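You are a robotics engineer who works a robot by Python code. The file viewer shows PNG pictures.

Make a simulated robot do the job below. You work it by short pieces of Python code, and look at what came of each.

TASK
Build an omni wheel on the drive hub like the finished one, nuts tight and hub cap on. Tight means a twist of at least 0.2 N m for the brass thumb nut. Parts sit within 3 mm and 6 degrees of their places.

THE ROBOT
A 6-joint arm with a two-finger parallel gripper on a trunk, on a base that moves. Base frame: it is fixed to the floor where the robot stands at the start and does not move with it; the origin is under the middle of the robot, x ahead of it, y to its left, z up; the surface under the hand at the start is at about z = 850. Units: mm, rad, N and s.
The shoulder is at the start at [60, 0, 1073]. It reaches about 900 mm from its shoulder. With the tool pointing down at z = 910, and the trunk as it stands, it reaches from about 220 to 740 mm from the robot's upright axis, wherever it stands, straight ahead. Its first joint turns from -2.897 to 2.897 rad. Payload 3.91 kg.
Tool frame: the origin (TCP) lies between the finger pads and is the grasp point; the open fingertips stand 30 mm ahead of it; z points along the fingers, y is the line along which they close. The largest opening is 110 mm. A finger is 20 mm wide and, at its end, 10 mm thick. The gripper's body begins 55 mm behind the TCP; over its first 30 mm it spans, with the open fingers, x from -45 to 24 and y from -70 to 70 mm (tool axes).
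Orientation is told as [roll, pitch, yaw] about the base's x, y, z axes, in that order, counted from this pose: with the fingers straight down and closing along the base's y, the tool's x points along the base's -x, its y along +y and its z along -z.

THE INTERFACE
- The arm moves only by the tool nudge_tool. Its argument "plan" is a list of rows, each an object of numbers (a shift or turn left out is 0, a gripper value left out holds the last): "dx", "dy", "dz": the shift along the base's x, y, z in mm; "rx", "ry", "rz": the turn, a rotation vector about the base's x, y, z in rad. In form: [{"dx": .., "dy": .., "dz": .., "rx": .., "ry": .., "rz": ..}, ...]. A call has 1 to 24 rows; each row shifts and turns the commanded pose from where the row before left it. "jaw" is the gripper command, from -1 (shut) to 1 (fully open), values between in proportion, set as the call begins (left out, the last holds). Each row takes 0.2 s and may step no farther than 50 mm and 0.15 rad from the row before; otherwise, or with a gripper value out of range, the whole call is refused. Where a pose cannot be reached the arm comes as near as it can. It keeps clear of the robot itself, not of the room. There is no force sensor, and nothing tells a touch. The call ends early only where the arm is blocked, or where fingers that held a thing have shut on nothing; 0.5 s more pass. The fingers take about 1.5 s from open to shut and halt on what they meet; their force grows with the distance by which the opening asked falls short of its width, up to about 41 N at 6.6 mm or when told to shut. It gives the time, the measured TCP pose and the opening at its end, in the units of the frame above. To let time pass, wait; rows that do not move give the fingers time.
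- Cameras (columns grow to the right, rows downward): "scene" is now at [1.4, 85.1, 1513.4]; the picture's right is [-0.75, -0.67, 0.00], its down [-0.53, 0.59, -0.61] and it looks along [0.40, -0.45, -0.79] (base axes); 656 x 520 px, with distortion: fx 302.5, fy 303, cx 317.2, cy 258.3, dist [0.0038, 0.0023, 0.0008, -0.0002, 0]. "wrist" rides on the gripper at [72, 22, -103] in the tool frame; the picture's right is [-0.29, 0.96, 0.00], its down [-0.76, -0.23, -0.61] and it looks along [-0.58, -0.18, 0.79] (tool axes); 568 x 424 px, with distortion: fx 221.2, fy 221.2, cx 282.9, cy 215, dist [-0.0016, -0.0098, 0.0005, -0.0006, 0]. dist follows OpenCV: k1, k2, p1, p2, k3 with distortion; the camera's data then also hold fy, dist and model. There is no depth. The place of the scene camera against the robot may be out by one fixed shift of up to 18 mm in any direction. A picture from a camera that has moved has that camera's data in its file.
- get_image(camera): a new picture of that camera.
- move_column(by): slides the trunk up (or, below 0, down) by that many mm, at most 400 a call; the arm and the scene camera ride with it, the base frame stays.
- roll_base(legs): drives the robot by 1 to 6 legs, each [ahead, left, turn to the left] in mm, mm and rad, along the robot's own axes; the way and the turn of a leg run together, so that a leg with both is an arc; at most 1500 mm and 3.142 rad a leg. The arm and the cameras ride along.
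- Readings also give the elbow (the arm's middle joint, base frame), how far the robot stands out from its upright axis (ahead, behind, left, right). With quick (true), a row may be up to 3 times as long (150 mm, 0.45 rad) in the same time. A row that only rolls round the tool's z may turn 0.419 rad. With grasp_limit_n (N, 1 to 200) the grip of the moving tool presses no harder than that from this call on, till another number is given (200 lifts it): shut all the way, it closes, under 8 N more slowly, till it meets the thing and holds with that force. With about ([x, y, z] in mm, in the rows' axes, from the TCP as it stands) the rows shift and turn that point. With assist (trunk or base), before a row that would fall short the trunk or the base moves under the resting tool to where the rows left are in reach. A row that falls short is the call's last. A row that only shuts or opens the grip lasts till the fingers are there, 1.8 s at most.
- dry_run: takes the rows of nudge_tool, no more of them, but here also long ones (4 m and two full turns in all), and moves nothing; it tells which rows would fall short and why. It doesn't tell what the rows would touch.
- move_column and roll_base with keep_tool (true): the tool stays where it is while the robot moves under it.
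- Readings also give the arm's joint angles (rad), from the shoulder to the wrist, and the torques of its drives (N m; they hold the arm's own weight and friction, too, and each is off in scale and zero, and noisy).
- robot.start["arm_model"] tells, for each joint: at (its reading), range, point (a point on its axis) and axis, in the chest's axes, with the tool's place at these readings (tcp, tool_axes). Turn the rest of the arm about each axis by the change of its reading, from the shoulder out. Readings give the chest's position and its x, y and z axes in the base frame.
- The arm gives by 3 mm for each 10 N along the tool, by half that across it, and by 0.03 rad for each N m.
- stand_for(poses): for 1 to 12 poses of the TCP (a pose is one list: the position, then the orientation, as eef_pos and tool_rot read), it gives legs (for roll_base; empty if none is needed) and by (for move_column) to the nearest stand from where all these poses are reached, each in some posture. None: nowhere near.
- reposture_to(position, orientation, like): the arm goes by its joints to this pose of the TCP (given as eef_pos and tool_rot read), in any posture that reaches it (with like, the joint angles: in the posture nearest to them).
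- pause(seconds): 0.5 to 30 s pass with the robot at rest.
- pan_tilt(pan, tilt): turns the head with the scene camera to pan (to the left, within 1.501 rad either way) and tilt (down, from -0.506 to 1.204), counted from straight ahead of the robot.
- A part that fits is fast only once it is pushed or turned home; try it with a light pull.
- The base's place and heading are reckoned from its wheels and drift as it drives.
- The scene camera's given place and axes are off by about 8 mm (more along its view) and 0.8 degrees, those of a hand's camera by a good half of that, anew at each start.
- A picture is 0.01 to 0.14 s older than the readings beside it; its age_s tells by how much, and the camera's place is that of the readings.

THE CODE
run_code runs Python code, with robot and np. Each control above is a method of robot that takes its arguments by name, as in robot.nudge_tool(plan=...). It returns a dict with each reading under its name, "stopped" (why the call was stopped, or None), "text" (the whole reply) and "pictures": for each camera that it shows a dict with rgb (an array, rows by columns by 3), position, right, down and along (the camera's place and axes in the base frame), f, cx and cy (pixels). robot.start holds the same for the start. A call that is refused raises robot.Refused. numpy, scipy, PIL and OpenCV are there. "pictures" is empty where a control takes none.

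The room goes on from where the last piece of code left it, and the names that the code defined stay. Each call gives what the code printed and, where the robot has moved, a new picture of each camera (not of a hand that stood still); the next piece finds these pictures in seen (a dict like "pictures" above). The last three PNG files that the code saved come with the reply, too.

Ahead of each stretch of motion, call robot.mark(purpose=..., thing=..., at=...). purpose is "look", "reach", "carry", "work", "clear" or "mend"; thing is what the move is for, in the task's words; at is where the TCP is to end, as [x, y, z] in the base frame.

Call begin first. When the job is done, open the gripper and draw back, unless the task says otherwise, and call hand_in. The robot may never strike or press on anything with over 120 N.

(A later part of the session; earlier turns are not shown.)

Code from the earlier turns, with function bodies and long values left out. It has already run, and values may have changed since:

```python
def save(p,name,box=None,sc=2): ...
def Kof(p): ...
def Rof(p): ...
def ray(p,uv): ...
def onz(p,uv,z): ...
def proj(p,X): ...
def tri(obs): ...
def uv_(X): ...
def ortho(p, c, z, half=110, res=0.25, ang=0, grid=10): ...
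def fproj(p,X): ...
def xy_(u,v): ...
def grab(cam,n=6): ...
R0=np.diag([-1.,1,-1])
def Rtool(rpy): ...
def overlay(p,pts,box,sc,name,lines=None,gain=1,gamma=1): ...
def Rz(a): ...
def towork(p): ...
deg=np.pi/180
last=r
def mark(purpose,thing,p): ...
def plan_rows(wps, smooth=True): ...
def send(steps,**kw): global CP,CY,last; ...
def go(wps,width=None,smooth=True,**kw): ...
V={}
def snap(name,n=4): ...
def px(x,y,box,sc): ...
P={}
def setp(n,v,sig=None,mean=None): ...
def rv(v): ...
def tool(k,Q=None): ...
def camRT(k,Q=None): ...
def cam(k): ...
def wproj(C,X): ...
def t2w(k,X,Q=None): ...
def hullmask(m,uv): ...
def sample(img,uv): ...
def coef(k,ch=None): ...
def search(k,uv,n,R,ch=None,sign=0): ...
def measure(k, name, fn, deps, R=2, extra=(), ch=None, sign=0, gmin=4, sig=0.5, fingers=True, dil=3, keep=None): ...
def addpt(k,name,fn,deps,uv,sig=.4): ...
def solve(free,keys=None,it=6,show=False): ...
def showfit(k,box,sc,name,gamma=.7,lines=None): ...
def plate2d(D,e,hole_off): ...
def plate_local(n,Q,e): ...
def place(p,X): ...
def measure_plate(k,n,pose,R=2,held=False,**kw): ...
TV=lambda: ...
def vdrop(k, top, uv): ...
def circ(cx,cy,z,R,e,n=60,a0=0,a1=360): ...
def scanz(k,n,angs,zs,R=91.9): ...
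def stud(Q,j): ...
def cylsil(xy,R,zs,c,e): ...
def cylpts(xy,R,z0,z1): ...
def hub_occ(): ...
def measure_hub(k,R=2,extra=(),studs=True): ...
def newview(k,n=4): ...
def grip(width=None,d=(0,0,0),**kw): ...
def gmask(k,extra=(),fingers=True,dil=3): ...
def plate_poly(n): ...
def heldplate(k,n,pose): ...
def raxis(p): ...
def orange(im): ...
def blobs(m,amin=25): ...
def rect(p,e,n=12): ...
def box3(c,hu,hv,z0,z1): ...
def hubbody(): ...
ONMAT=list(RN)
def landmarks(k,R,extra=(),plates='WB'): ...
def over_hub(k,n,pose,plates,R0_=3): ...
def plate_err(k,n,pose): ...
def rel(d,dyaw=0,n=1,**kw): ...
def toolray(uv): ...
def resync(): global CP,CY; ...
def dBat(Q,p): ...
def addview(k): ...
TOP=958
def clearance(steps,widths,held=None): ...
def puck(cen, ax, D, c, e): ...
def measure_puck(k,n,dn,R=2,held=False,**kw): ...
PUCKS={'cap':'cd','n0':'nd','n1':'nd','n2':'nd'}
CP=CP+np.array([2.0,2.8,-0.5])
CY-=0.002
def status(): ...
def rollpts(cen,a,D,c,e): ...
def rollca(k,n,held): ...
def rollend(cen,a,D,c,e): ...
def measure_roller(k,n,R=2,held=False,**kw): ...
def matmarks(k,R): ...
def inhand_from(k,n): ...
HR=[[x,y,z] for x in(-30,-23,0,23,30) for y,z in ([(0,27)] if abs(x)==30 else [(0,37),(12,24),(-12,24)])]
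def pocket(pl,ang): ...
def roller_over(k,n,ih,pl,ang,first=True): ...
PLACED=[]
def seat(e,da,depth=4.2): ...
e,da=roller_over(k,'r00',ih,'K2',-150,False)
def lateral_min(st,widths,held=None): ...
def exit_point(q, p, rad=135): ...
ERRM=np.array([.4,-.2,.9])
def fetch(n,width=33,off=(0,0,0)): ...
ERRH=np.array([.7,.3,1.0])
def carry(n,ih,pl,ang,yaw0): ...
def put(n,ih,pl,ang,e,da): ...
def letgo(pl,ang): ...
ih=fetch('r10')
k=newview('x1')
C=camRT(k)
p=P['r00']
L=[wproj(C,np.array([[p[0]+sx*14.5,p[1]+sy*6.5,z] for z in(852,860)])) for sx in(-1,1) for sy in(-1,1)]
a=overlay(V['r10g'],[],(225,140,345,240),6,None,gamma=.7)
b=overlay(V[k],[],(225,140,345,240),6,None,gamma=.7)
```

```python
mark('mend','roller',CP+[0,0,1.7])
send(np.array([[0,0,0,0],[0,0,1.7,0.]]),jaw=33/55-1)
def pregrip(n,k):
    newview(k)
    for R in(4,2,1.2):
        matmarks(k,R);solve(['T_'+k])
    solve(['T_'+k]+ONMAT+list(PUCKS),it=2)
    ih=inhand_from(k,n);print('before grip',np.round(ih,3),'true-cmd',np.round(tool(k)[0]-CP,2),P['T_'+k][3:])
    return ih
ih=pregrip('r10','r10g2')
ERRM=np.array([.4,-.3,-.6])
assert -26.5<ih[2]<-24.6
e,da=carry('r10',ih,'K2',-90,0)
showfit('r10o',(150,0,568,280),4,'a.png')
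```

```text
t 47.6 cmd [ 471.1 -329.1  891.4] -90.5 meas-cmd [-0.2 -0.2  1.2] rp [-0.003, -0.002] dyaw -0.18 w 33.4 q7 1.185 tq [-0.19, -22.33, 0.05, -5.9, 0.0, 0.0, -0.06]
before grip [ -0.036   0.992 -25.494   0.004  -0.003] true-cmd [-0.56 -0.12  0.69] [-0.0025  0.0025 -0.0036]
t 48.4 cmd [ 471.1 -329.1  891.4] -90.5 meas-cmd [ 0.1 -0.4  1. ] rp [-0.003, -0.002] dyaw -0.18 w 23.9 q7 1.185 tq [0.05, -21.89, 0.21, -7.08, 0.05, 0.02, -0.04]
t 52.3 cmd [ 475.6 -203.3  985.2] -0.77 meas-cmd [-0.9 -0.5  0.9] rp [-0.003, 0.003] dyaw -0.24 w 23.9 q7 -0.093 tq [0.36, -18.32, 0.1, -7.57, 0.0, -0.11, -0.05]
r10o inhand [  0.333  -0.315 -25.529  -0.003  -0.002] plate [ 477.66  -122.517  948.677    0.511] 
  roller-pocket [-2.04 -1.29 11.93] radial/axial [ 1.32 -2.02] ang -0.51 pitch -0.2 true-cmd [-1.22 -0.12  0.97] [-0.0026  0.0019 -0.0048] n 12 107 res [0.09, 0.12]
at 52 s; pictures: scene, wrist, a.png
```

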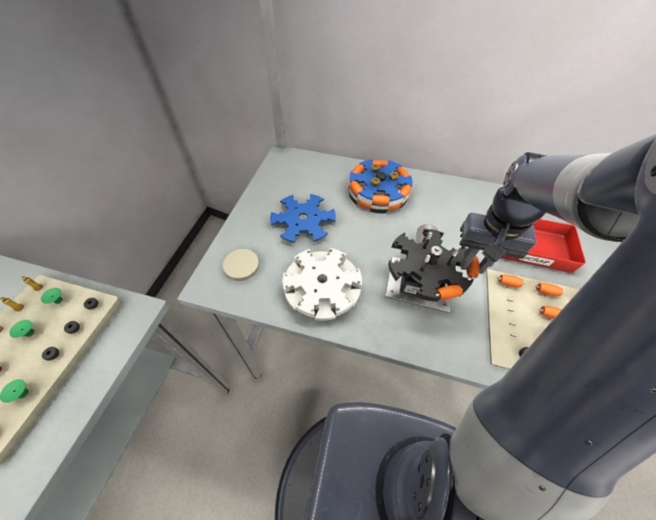

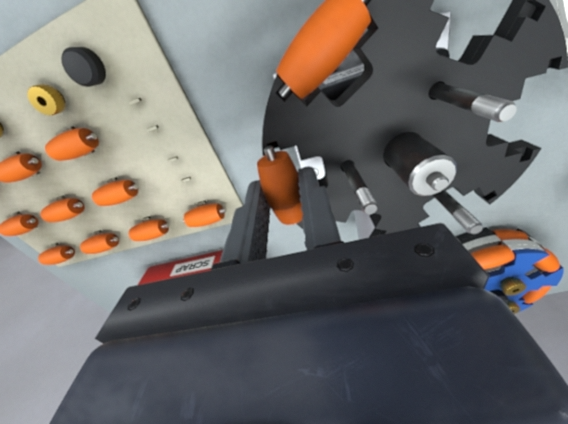

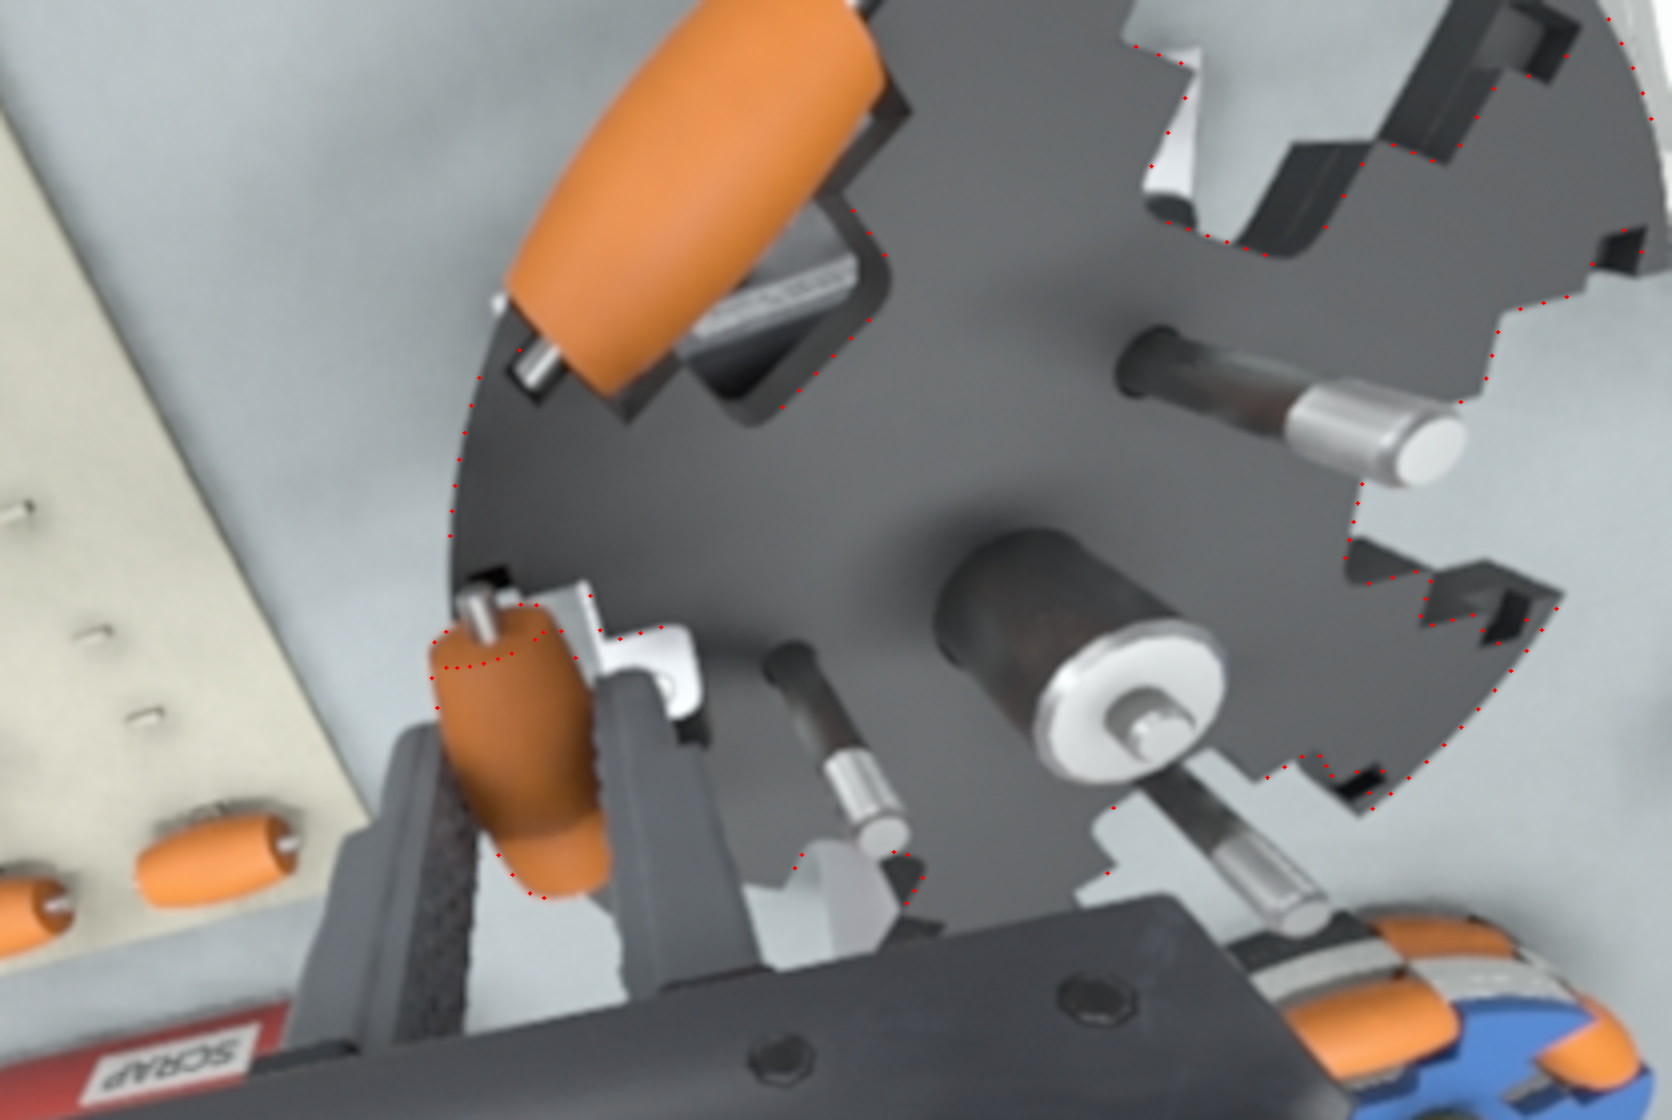

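```python
def seat(e,da,depth=3.4):
    dz=-(e[2]+depth)
    send(np.array([[-e[0],-e[1],dz*.07,-da*deg*.7],[0,0,dz*.28,0],[0,0,dz*.37,0],[0,0,dz*.28,0]]))
ERRH=np.array([0.,.1,0.3])
def seated(e): return -3.8<e[2]<-2.0 and np.abs(e[:2]).max()<1.5
e,im1=put('r10',ih,'K2',-90,e,da);save(im1,'a.png',None,1);assert seated(e)
letgo('K2',-90)
ih=fetch('r20');assert -26.7<ih[2]<-24.5
e,da=carry('r20',ih,'K2',-30,-120)
e,im2=put('r20',ih,'K2',-30,e,da)
save(np.hstack([im1,im2]),'a.png',None,1)
```

```text
t 53.5 cmd [ 477.6 -202.   969.8] -0.42 meas-cmd [ 1.  -0.1  1.8] rp [0.0, -0.006] dyaw -0.14 w 23.9 q7 -0.101 tq [-0.67, -17.85, -0.12, -8.18, -0.02, -0.08, 0.0]
r10s inhand [  0.267  -0.326 -25.504  -0.003  -0.003] plate [ 478.63  -122.105  948.725    0.512] 
  roller-pocket [-0.15 -0.33 -3.14] radial/axial [ 0.34 -0.15] ang -0.05 pitch 0.16 true-cmd [-0.45 -0.09  1.24] [-0.0004 -0.0061 -0.0021] n 8 89 res [0.09, 0.12]
t 54.0 cmd [ 477.6 -202.   969.8] -0.42 meas-cmd [-0.6  0.3  0.6] rp [-0.001, -0.004] dyaw -0.02 w 33.0 q7 -0.099 tq [0.13, -18.88, -0.08, -7.53, 0.04, -0.09, -0.08]
t 58.4 cmd [ 532.8 -329.4  891.2] -90.5 meas-cmd [ 2.2 -2.   0.8] rp [0.003, 0.0] dyaw 0.22 w 33.0 q7 1.222 tq [0.46, -25.42, 0.02, -7.15, 0.04, -0.1, -0.05]
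before grip [ -0.747  -0.216 -24.991  -0.     -0.   ] true-cmd [ 0.55 -1.09  0.51] [ 0.0001 -0.0036  0.0012]
t 59.0 cmd [ 532.8 -329.4  891.2] -90.5 meas-cmd [ 2.  -2.3  1. ] rp [0.003, 0.0] dyaw 0.22 w 23.6 q7 1.222 tq [0.12, -25.21, 0.19, -7.76, 0.03, -0.03, -0.04]
t 62.5 cmd [ 546.4 -164.1  985.4] -120.71 meas-cmd [ 0.2 -0.   1.2] rp [-0.002, -0.005] dyaw 0.0 w 23.6 q7 2.091 tq [0.35, -23.38, 0.05, -8.45, 0.08, -0.09, -0.09]
r20o inhand [ -1.005  -0.325 -24.875  -0.003  -0.004] plate [ 476.198 -122.003  948.738    0.511] 
  roller-pocket [ 2.17 -0.59 12.02] radial/axial [2.16 0.6 ] ang -0.14 pitch 0.02 true-cmd [ 0.65 -0.32  0.26] [-0.0019  0.0056 -0.0003] n 12 118 res [0.16, 0.11]
t 63.6 cmd [ 544.2 -163.6  970. ] -120.61 meas-cmd [ 0.3 -1.1  1.1] rp [-0.002, 0.0] dyaw -0.21 w 23.6 q7 2.089 tq [0.14, -20.82, 0.11, -6.55, 0.11, -0.16, -0.08]
r20s inhand [ -1.027  -0.369 -24.871  -0.004  -0.003] plate [ 476.355 -122.708  948.714    0.51 ] 
  roller-pocket [-0.38  0.12 -2.11] radial/axial [-0.38 -0.09] ang -0.23 pitch -0.11 true-cmd [ 0.36 -1.05  1.52] [ 0.0005  0.0029 -0.0025] n 8 114 res [0.09, 0.08]
at 64 s; pictures: scene, wrist, a.png
```

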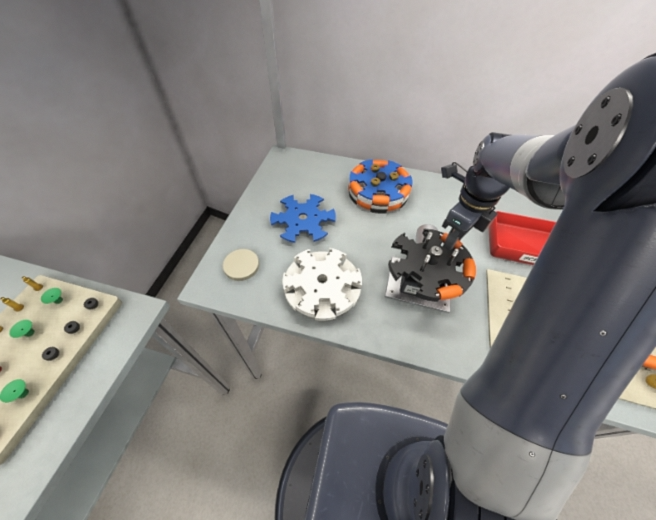

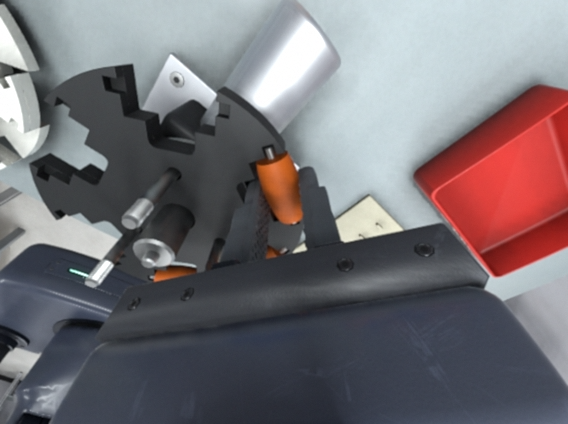

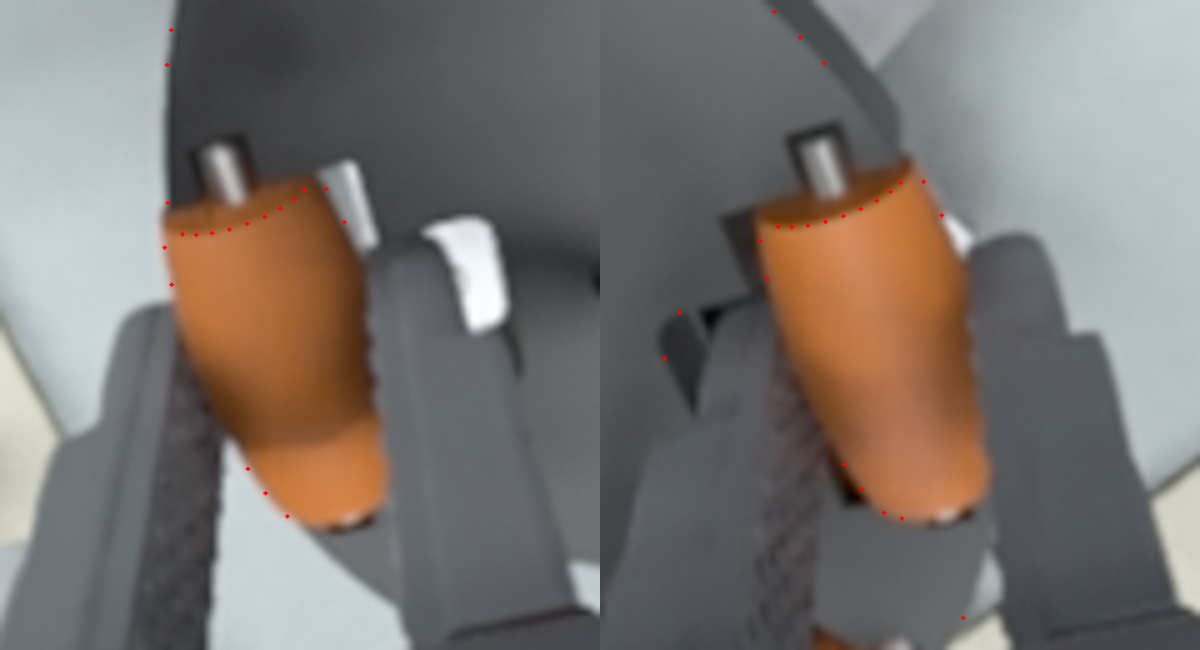

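```python
P['K2'][:2]=[477.3,-122.7]
def put(n,ih,pl,ang,e,da):
    assert np.abs(e[:2]).max()<3.8 and abs(da)<2.5 and 9<e[2]<16
    seat(e,da,3.5)
    k=newview(n+'s');e,da=roller_over(k,n,ih,pl,ang,False)
    return e,showfit(k,(225,120,345,250),5,None)
letgo('K2',-30)
ih=fetch('r21');assert -26.9<ih[2]<-24.5
e,da=carry('r21',ih,'K2',30,-60)
e,im1=put('r21',ih,'K2',30,e,da)
save(im1,'a.png',None,1);showfit('r21o',(0,0,568,280),3,'b.png')
```

```text
t 64.2 cmd [ 544.2 -163.6  970. ] -120.61 meas-cmd [-0.6  0.3 -0.9] rp [-0.002, 0.0] dyaw -0.21 w 32.9 q7 2.089 tq [0.79, -23.38, 0.1, -7.64, -0.09, 0.15, -0.12]
t 67.5 cmd [ 532.  -413.9  891.2] -90.5 meas-cmd [ 0.3 -0.6  0.4] rp [0.001, -0.002] dyaw 0.22 w 32.9 q7 1.072 tq [-0.16, -26.62, 0.05, -7.38, 0.01, -0.09, -0.04]
before grip [  0.035   0.725 -26.21   -0.004   0.003] true-cmd [-0.32 -0.35  1.73] [-0.0007 -0.0018  0.0042]
t 68.1 cmd [ 532.  -413.9  891.2] -90.5 meas-cmd [ 0.  -0.9  0.6] rp [0.001, 0.0] dyaw 0.22 w 24.0 q7 1.072 tq [0.35, -26.64, 0.08, -8.1, 0.0, -0.01, -0.06]
t 71.6 cmd [547.1 -83.7 986.6] -60.74 meas-cmd [-0.7  0.1 -0.5] rp [-0.003, -0.002] dyaw -0.09 w 24.0 q7 1.213 tq [-0.01, -23.0, 0.09, -9.32, -0.01, 0.04, -0.04]
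r21o inhand [ -0.11   -0.413 -26.044  -0.009  -0.004] plate [ 477.197 -123.084  948.651    0.506] 
  roller-pocket [-0.93  0.04 12.01] radial/axial [-0.79  0.48] ang -0.38 pitch -0.06 true-cmd [-0.36 -0.36  0.12] [-0.0045  0.0027 -0.0019] n 12 106 res [0.17, 0.12]
t 72.7 cmd [548.  -83.7 971.1] -60.48 meas-cmd [-0.3 -1.7  0.9] rp [0.0, 0.0] dyaw -0.07 w 24.0 q7 1.204 tq [1.6, -23.46, 0.26, -8.59, -0.27, -0.14, -0.09]
r21s inhand [ -0.173  -0.418 -25.943  -0.01   -0.003] plate [ 477.237 -123.029  948.674    0.505] 
  roller-pocket [ 0.03 -0.36 -2.28] radial/axial [-0.15 -0.33] ang -0.08 pitch -0.14 true-cmd [-0.24 -0.91  1.26] [-0.0013  0.0007 -0.0018] n 10 97 res [0.21, 0.11]
at 73 s; pictures: scene, wrist, a.png, b.png
```

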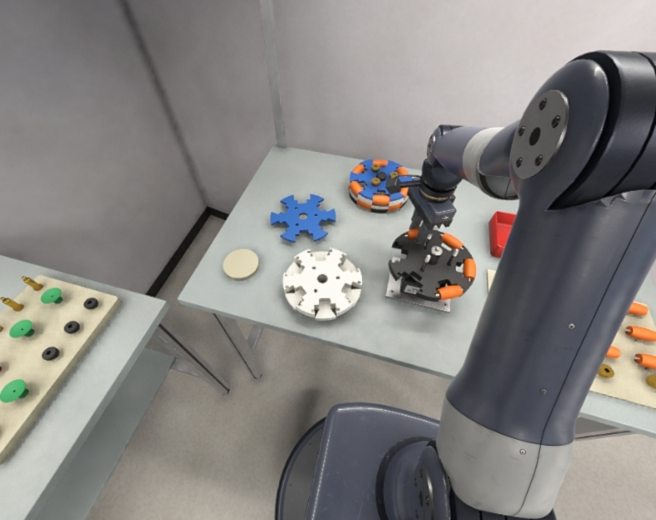

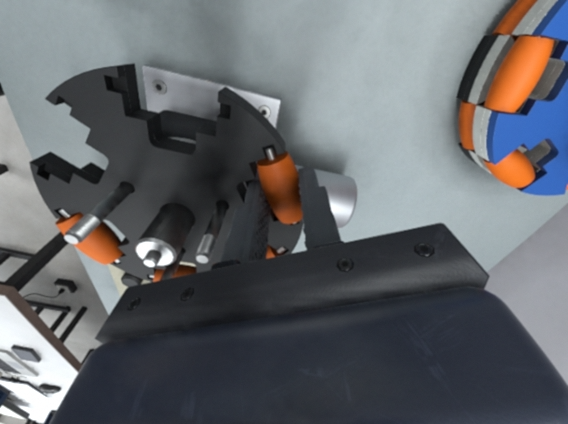

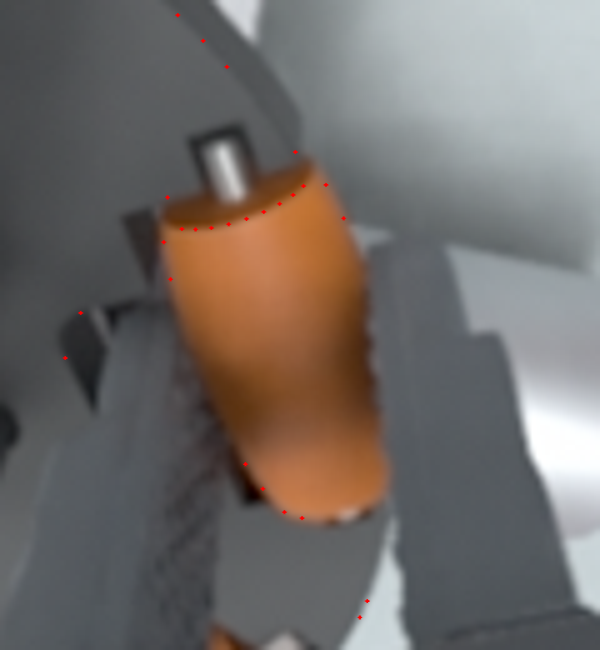

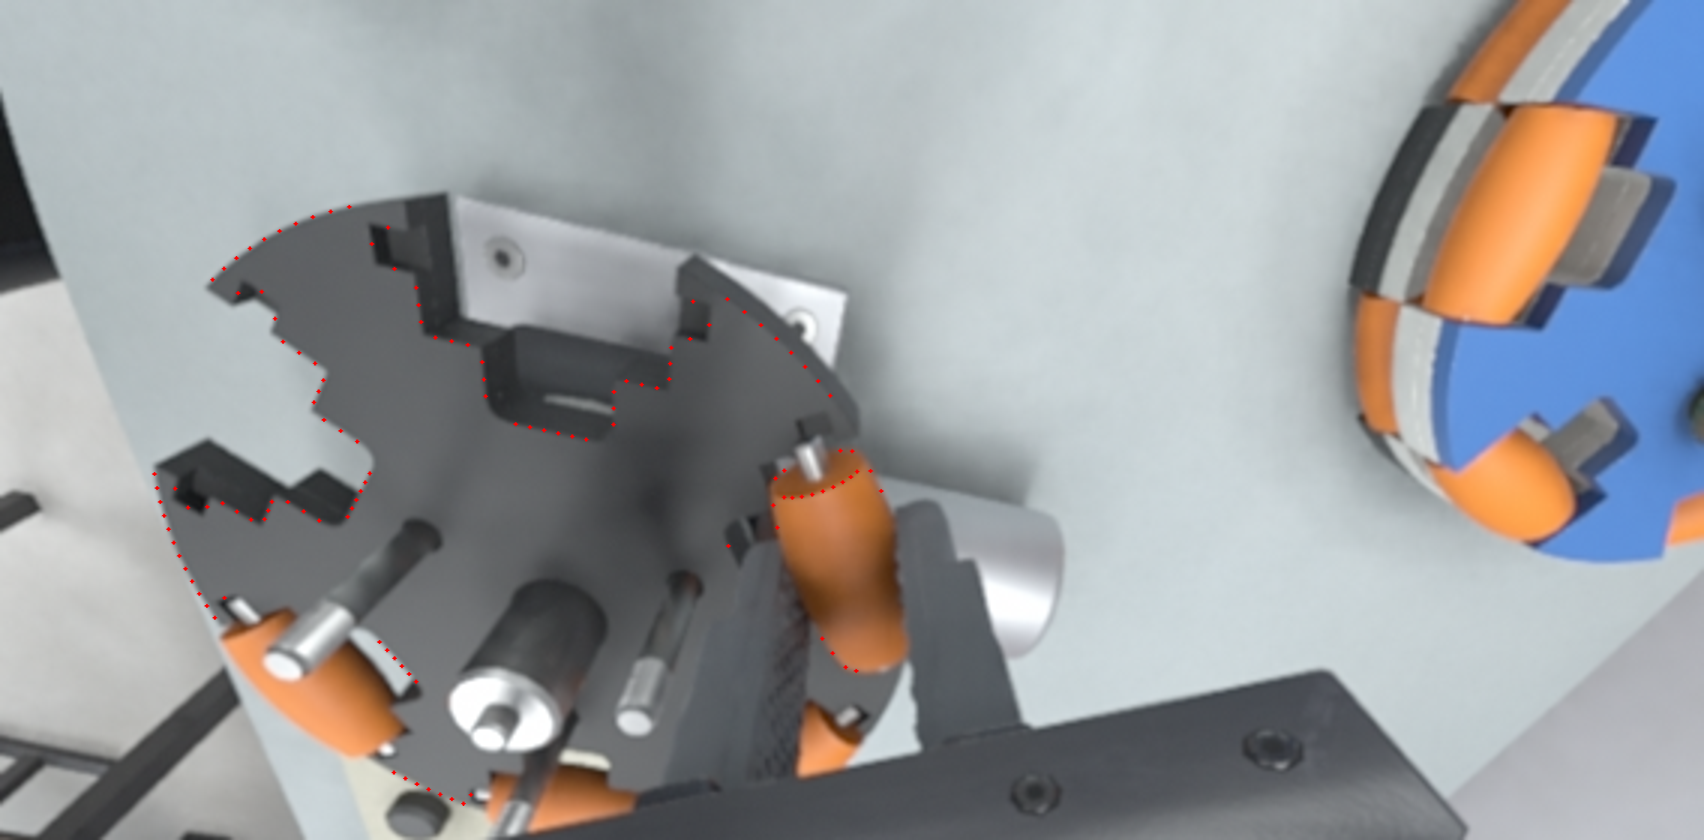

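```python
def seated(e): return -3.9<e[2]<-1.7 and np.abs(e[:2]).max()<1.5
letgo('K2',30)
ih=fetch('r11');assert -27<ih[2]<-24.5
e,da=carry('r11',ih,'K2',90,0)
e,im1=put('r11',ih,'K2',90,e,da);save(im1,'a.png',None,1);assert seated(e)
letgo('K2',90)
ih=fetch('r01',off=(1.2,0,0));assert -27<ih[2]<-24.5
e,da=carry('r01',ih,'K2',150,-120)
e,im2=put('r01',ih,'K2',150,e,da)
save(np.hstack([im1,im2]),'a.png',None,1);showfit('r01o',(0,0,568,280),3,'b.png')
```

```text
t 73.6 cmd [548.  -83.7 971.1] -60.48 meas-cmd [-0.3 -2.3  0.4] rp [-0.002, 0.0] dyaw -0.07 w 32.9 q7 1.204 tq [0.4, -23.51, -0.06, -8.55, 0.02, 0.03, -0.07]
t 77.4 cmd [ 470.3 -413.5  891.2] -90.5 meas-cmd [-0.6 -1.9  1.4] rp [-0.004, 0.002] dyaw 0.1 w 32.9 q7 1.014 tq [0.42, -24.17, 0.14, -7.51, 0.03, -0.06, -0.11]
before grip [ -0.282   1.349 -25.017   0.001   0.006] true-cmd [-0.9  -0.61  0.51] [0.0015 0.0017 0.0001]
t 78.0 cmd [ 470.3 -413.5  891.2] -90.5 meas-cmd [-1.  -0.6  1.1] rp [-0.006, 0.002] dyaw 0.1 w 23.7 q7 1.016 tq [0.27, -24.06, 0.09, -7.18, 0.05, -0.01, -0.09]
t 82.1 cmd [478.6 -42.8 985.4] -0.74 meas-cmd [0.1 0.1 1.6] rp [-0.002, -0.001] dyaw -0.22 w 23.7 q7 0.281 tq [-0.32, -19.17, 0.04, -7.8, -0.04, -0.04, -0.01]
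r11o inhand [  0.001  -0.254 -24.945  -0.001  -0.004] plate [ 478.324 -121.571  948.663    0.505] 
  roller-pocket [-1.72 -1.44 13.59] radial/axial [-1.47  1.69] ang 0.05 pitch -0.23 true-cmd [-0.51  0.1   1.81] [-0.0021 -0.0003 -0.0037] n 12 74 res [0.16, 0.12]
t 83.0 cmd [480.3 -41.4 968.3] -0.78 meas-cmd [-0.2  0.5  3.6] rp [-0.002, 0.001] dyaw -0.18 w 23.7 q7 0.284 tq [1.59, -15.97, 0.18, -6.55, -0.34, -0.18, -0.08]
r11s inhand [ -0.036  -0.296 -24.928  -0.005  -0.005] plate [ 478.162 -122.072  948.726    0.505] 
  roller-pocket [-0.26  0.56 -2.11] radial/axial [0.56 0.27] ang -0.16 pitch -0.37 true-cmd [-0.85  0.18  3.24] [-0.0015  0.0013 -0.0035] n 9 76 res [0.16, 0.11]
t 83.6 cmd [480.3 -41.4 968.3] -0.78 meas-cmd [-1.  -1.4  1.1] rp [0.0, 0.001] dyaw -0.18 w 32.9 q7 0.283 tq [0.03, -20.66, 0.19, -7.36, -0.07, -0.09, -0.01]
t 88.4 cmd [ 409.9 -413.   891.2] -90.5 meas-cmd [-0.4 -0.2  1.1] rp [0.0, 0.003] dyaw 0.16 w 32.9 q7 0.932 tq [0.06, -22.44, 0.06, -6.19, 0.03, -0.09, -0.08]
before grip [  0.646   0.268 -25.135  -0.004   0.004] true-cmd [-1.12  0.33  0.56] [ 0.0011 -0.0016  0.0034]
t 89.2 cmd [ 409.9 -413.   891.2] -90.5 meas-cmd [-0.2 -0.8  1.4] rp [0.0, 0.003] dyaw 0.16 w 23.8 q7 0.935 tq [0.41, -21.63, 0.04, -6.19, 0.05, -0.02, -0.05]
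t 93.5 cmd [408.9 -81.4 985.5] -120.74 meas-cmd [-1.2 -0.7  1.7] rp [0.0, -0.01] dyaw -0.02 w 23.8 q7 2.327 tq [0.29, -14.62, 0.07, -7.64, 0.0, 0.0, -0.05]
r01o inhand [  1.178   0.032 -25.311   0.005   0.001] plate [ 476.094 -122.974  948.723    0.507] 
  roller-pocket [-0.07 -1.64 12.6 ] radial/axial [-0.79  1.44] ang 0.48 pitch 0.56 true-cmd [-0.75 -0.89  1.11] [-0.0077  0.0052 -0.0007] n 12 68 res [0.14, 0.13]
t 94.6 cmd [408.9 -79.7 969.4] -121.08 meas-cmd [-0.4  1.   1.9] rp [0.004, -0.004] dyaw 0.43 w 23.8 q7 2.332 tq [0.39, -13.38, 0.37, -4.56, 0.18, 0.35, -0.11]
r01s inhand [  1.191   0.017 -25.404   0.005   0.001] plate [ 476.541 -122.713  948.691    0.509] 
  roller-pocket [ 0.66  1.05 -2.27] radial/axial [-0.03 -1.24] ang 0.39 pitch 0.37 true-cmd [0.2  0.25 2.4 ] [-0.0061  0.001   0.0062] n 9 49 res [0.11, 0.12]
at 95 s; pictures: scene, wrist, a.png, b.png
```

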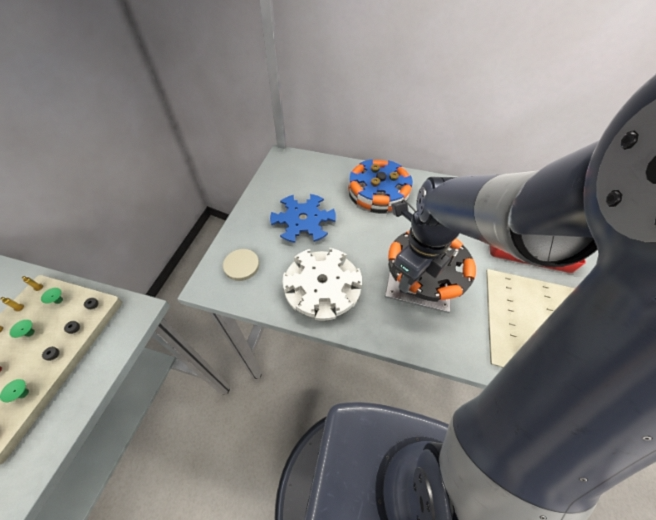

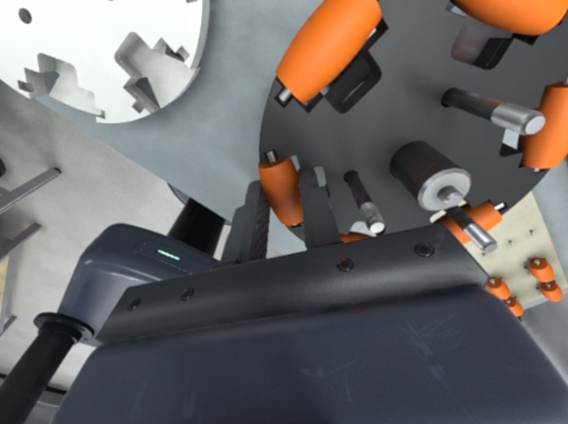

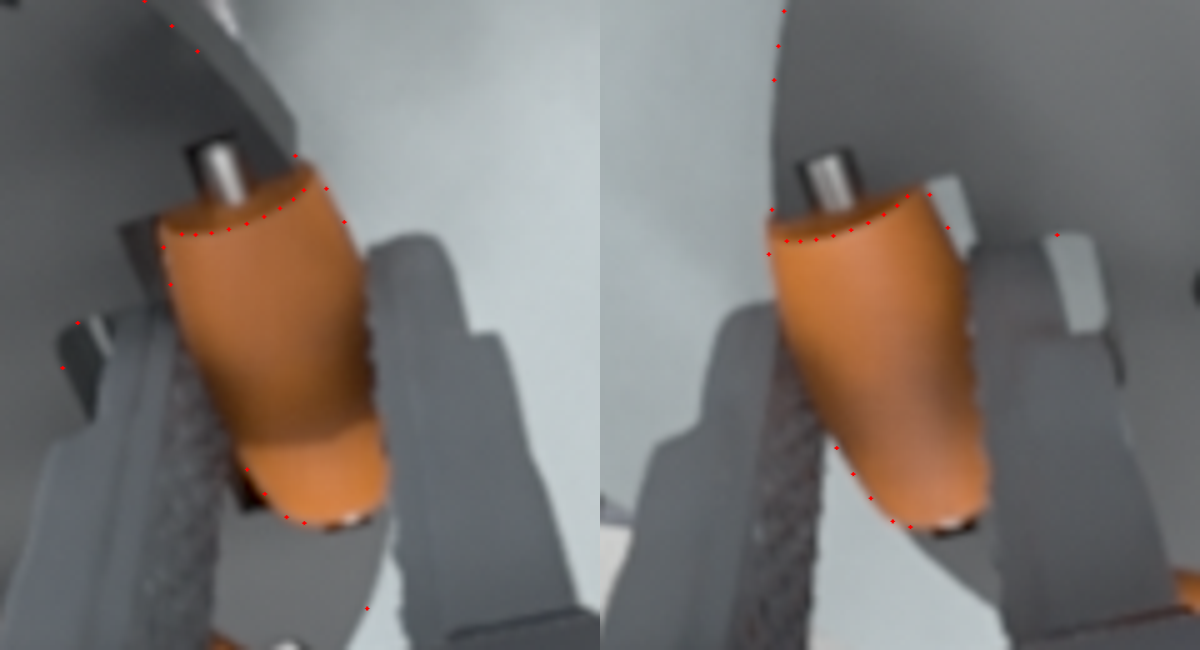

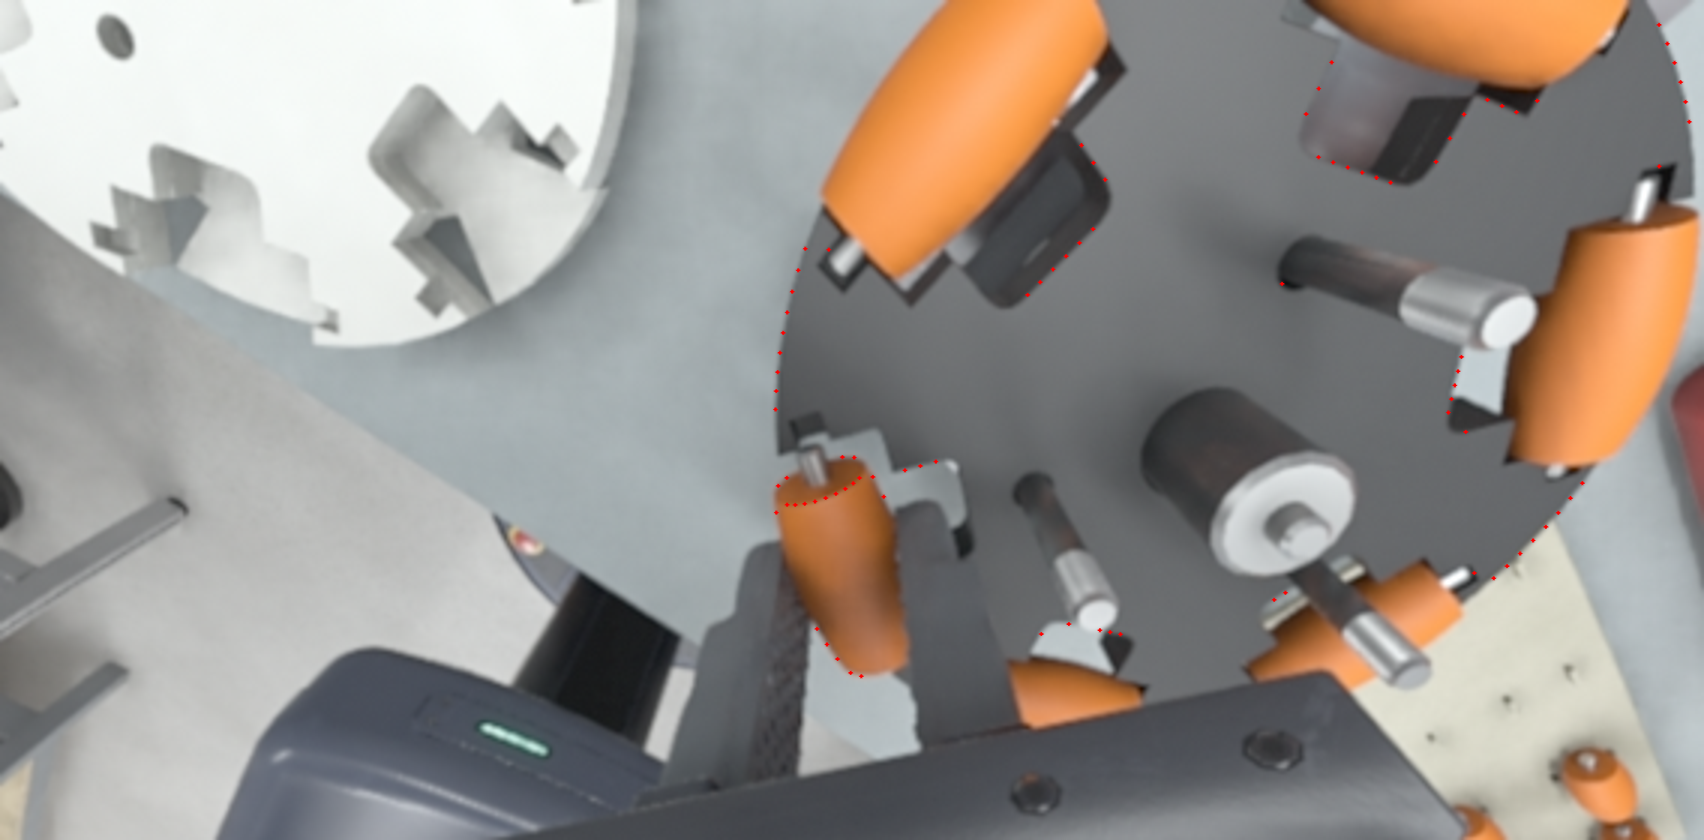

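```python
letgo('K2',150)
go([(CP[0],CP[1],CP[2]+14,None,14),(CP[0],CP[1],1010,None,30),(408,-60,1042,-108)])
k=newview('w1');save(V[k],'a.png',(130,0,568,280),3.5)
p=P['W0'];yw=p[3]/deg-60
st=plan_rows([(406,20,1035,-62),(p[0],p[1],975,yw-4),(p[0],p[1],935,yw,20)])
m,cl=lateral_min(st,[33,110]);print(cl);assert m>=11
mark('reach','white plate',(p[0],p[1],905.5))
send(st,jaw=1.0)
k=newview('w2')
for R in(4,2,1.2):
    measure_plate(k,'W','W0',R);solve(['T_'+k],show=R==1.2)
print(tool(k)[0]-P['W0'][:3])
showfit(k,(0,0,568,280),3,'b.png')
```

```text
t 95.2 cmd [408.9 -79.7 969.4] -121.08 meas-cmd [-0.2 -0.5  0.5] rp [0.004, -0.004] dyaw 0.43 w 32.8 q7 2.33 tq [-0.19, -14.67, 0.05, -7.56, -0.08, 0.04, -0.03]
t 96.9 cmd [ 408.  -60. 1042.] -108.0 meas-cmd [ 0.  -1.8  1.7] rp [0.004, 0.003] dyaw 0.07 w 32.8 q7 2.152 tq [-0.1, -13.05, 0.25, -8.99, 0.07, 0.04, -0.01]
[21 25 38 50 50 55 64 72 74 73 73 74 79 80 71 69]
t 100.3 cmd [404.3 103.1 935. ] -10.48 meas-cmd [-0.2  0.5 -0.4] rp [-0.003, 0.001] dyaw -0.1 w 109.9 q7 0.836 tq [0.34, -20.69, 0.16, -6.66, -0.05, -0.08, -0.05]
T_w2 -reading [-0.2856  0.0934  0.097  -0.0009 -0.0002  0.    ] -cmd [-1.35 -0.63 -0.04] [-0.0047  0.0013 -0.0022]
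{'w2:W0': (217, 0.09)}
[-1.3456 -0.6314 45.6646]
at 100 s; pictures: scene, wrist, a.png, b.png
```

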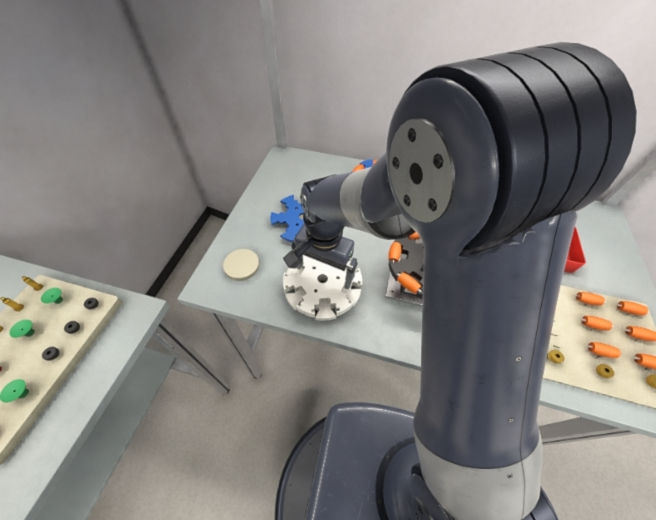

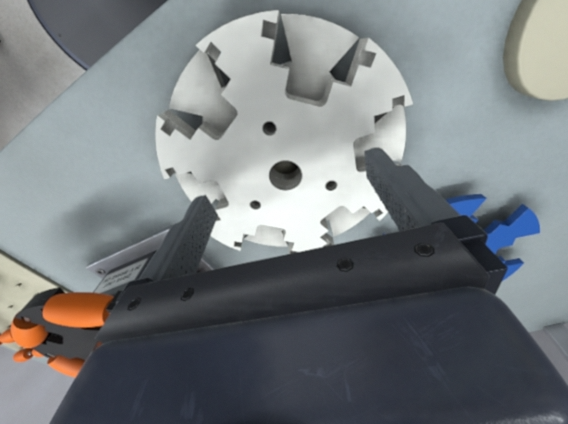

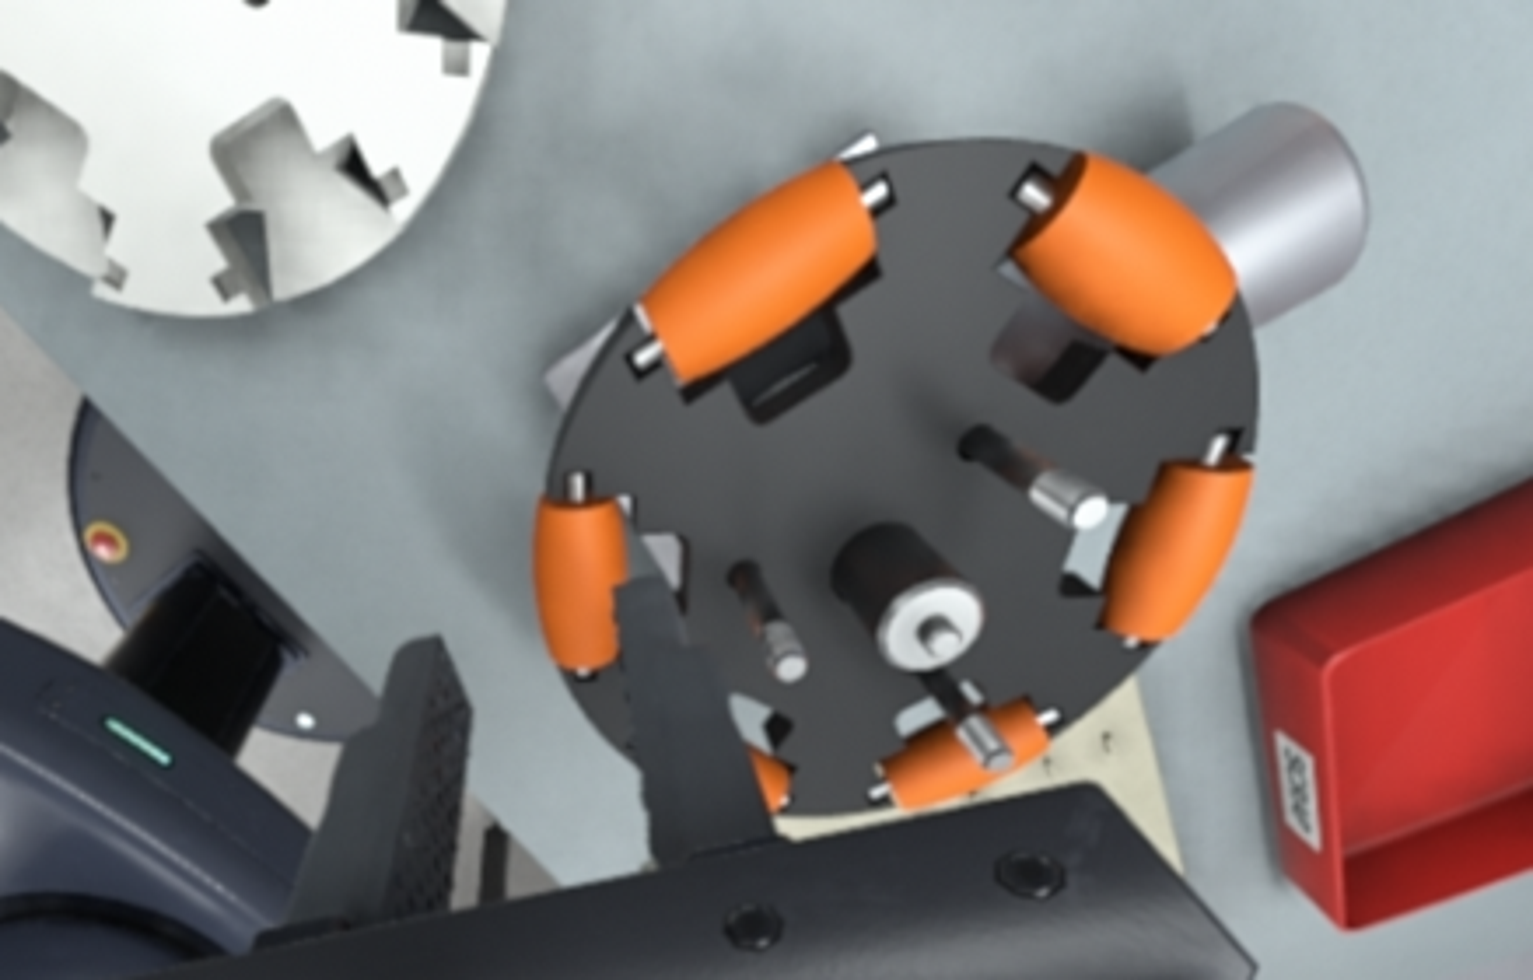

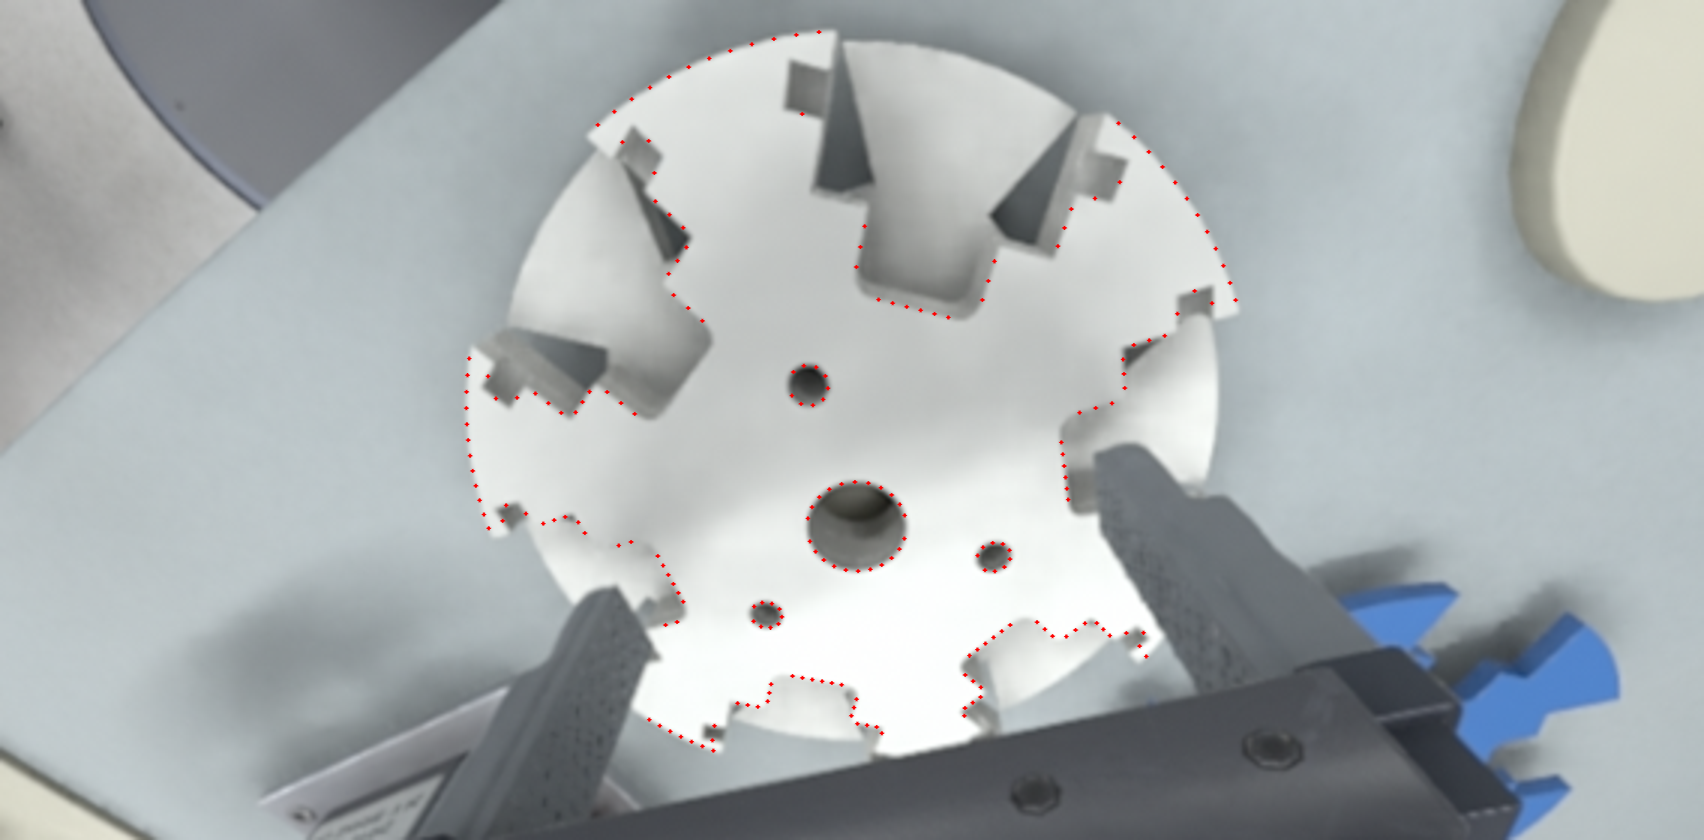

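```python
go([(p[0]+1.0,p[1]+.6,905.5,yw+.1,10)])
k=newview('w3')
for R in(4,2,1.2):
    measure_plate(k,'W','W0',R);solve(['T_'+k])
def plate_inhand(k,n):
    t,Rt=tool(k);M=(Rt@R0).T;return np.r_[M@(P[n][:3]-t),P[n][3]-V[k]['cmd'][3]-P['T_'+k][5],0,0]
wh=plate_inhand(k,'W0');print(wh);assert np.abs(wh[:2]).max()<2.2 and -18<wh[2]<-14.5
grip();assert 100<last['grip_width']<105
setp('Wh',[wh[0],-.3,wh[2],60*deg,0,0],[5,5,5,.1,.1,.1])
yh=P['H'][3]/deg-60;q=P['H'][:2]-(Rz(yh*deg)@P['Wh'][:3])[:2]
HW=np.vstack([circ(0,0,-wh[2]+28,r_,0,36) for r_ in(92,80,68,56,44,32,20,8)])
st=plan_rows([(CP[0],CP[1],925,None,20),(CP[0]+3,CP[1]-8,1010,None,43),(425,40,1056,-16),(q[0],q[1],1056,yh),(q[0],q[1],998.3+28-wh[2]+4.5,yh)])
cl=clearance(st,[103],HW);print(cl);assert min(cl[:-3])>10
mark('carry','white plate',(*q,993));send(st)
k=newview('w4');save(V[k],'a.png',(0,0,568,300),3)
X,_=tri([(cam('m1'),px(1635,646,(0,0),3)),(cam('h0'),px(328,1003,(350,130),10))]);print(X,_)
save(np.hstack([ortho(cam(kk),(797,10),900,120,.3) for kk in('m1','r21o')]),'b.png',None,1)
```

```text
t 101.5 cmd [405.3 103.7 905.5] -10.38 meas-cmd [-1.2 -0.3  1.1] rp [-0.003, 0.0] dyaw -0.2 w 109.9 q7 0.838 tq [0.46, -20.95, 0.18, -6.29, 0.07, -0.07, -0.07]
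[  1.6257   1.2077 -17.926    1.0501   0.       0.    ]
t 102.5 cmd [405.3 103.7 905.5] -10.38 meas-cmd [-1.6 -0.5  1.3] rp [0.0, -0.008] dyaw 0.26 w 103.2 q7 0.834 tq [0.74, -22.39, 0.16, -6.95, 0.21, -0.03, -0.04]
[52, 51, 48, 37, 29, 32, 15, 11, 11, 9, 6, 4]
t 105.3 cmd [ 476.  -121.3 1048.7] -30.53 meas-cmd [-0.   0.2 -0.3] rp [-0.001, 0.002] dyaw 0.36 w 103.2 q7 0.611 tq [-0.02, -19.78, 0.0, -10.84, -0.02, 0.0, -0.06]
[666.0644 -14.8384 990.8308] [array([ 35.1, -16.3]), array([-12.3,   2.3])]
at 105 s; pictures: scene, wrist, a.png, b.png
```

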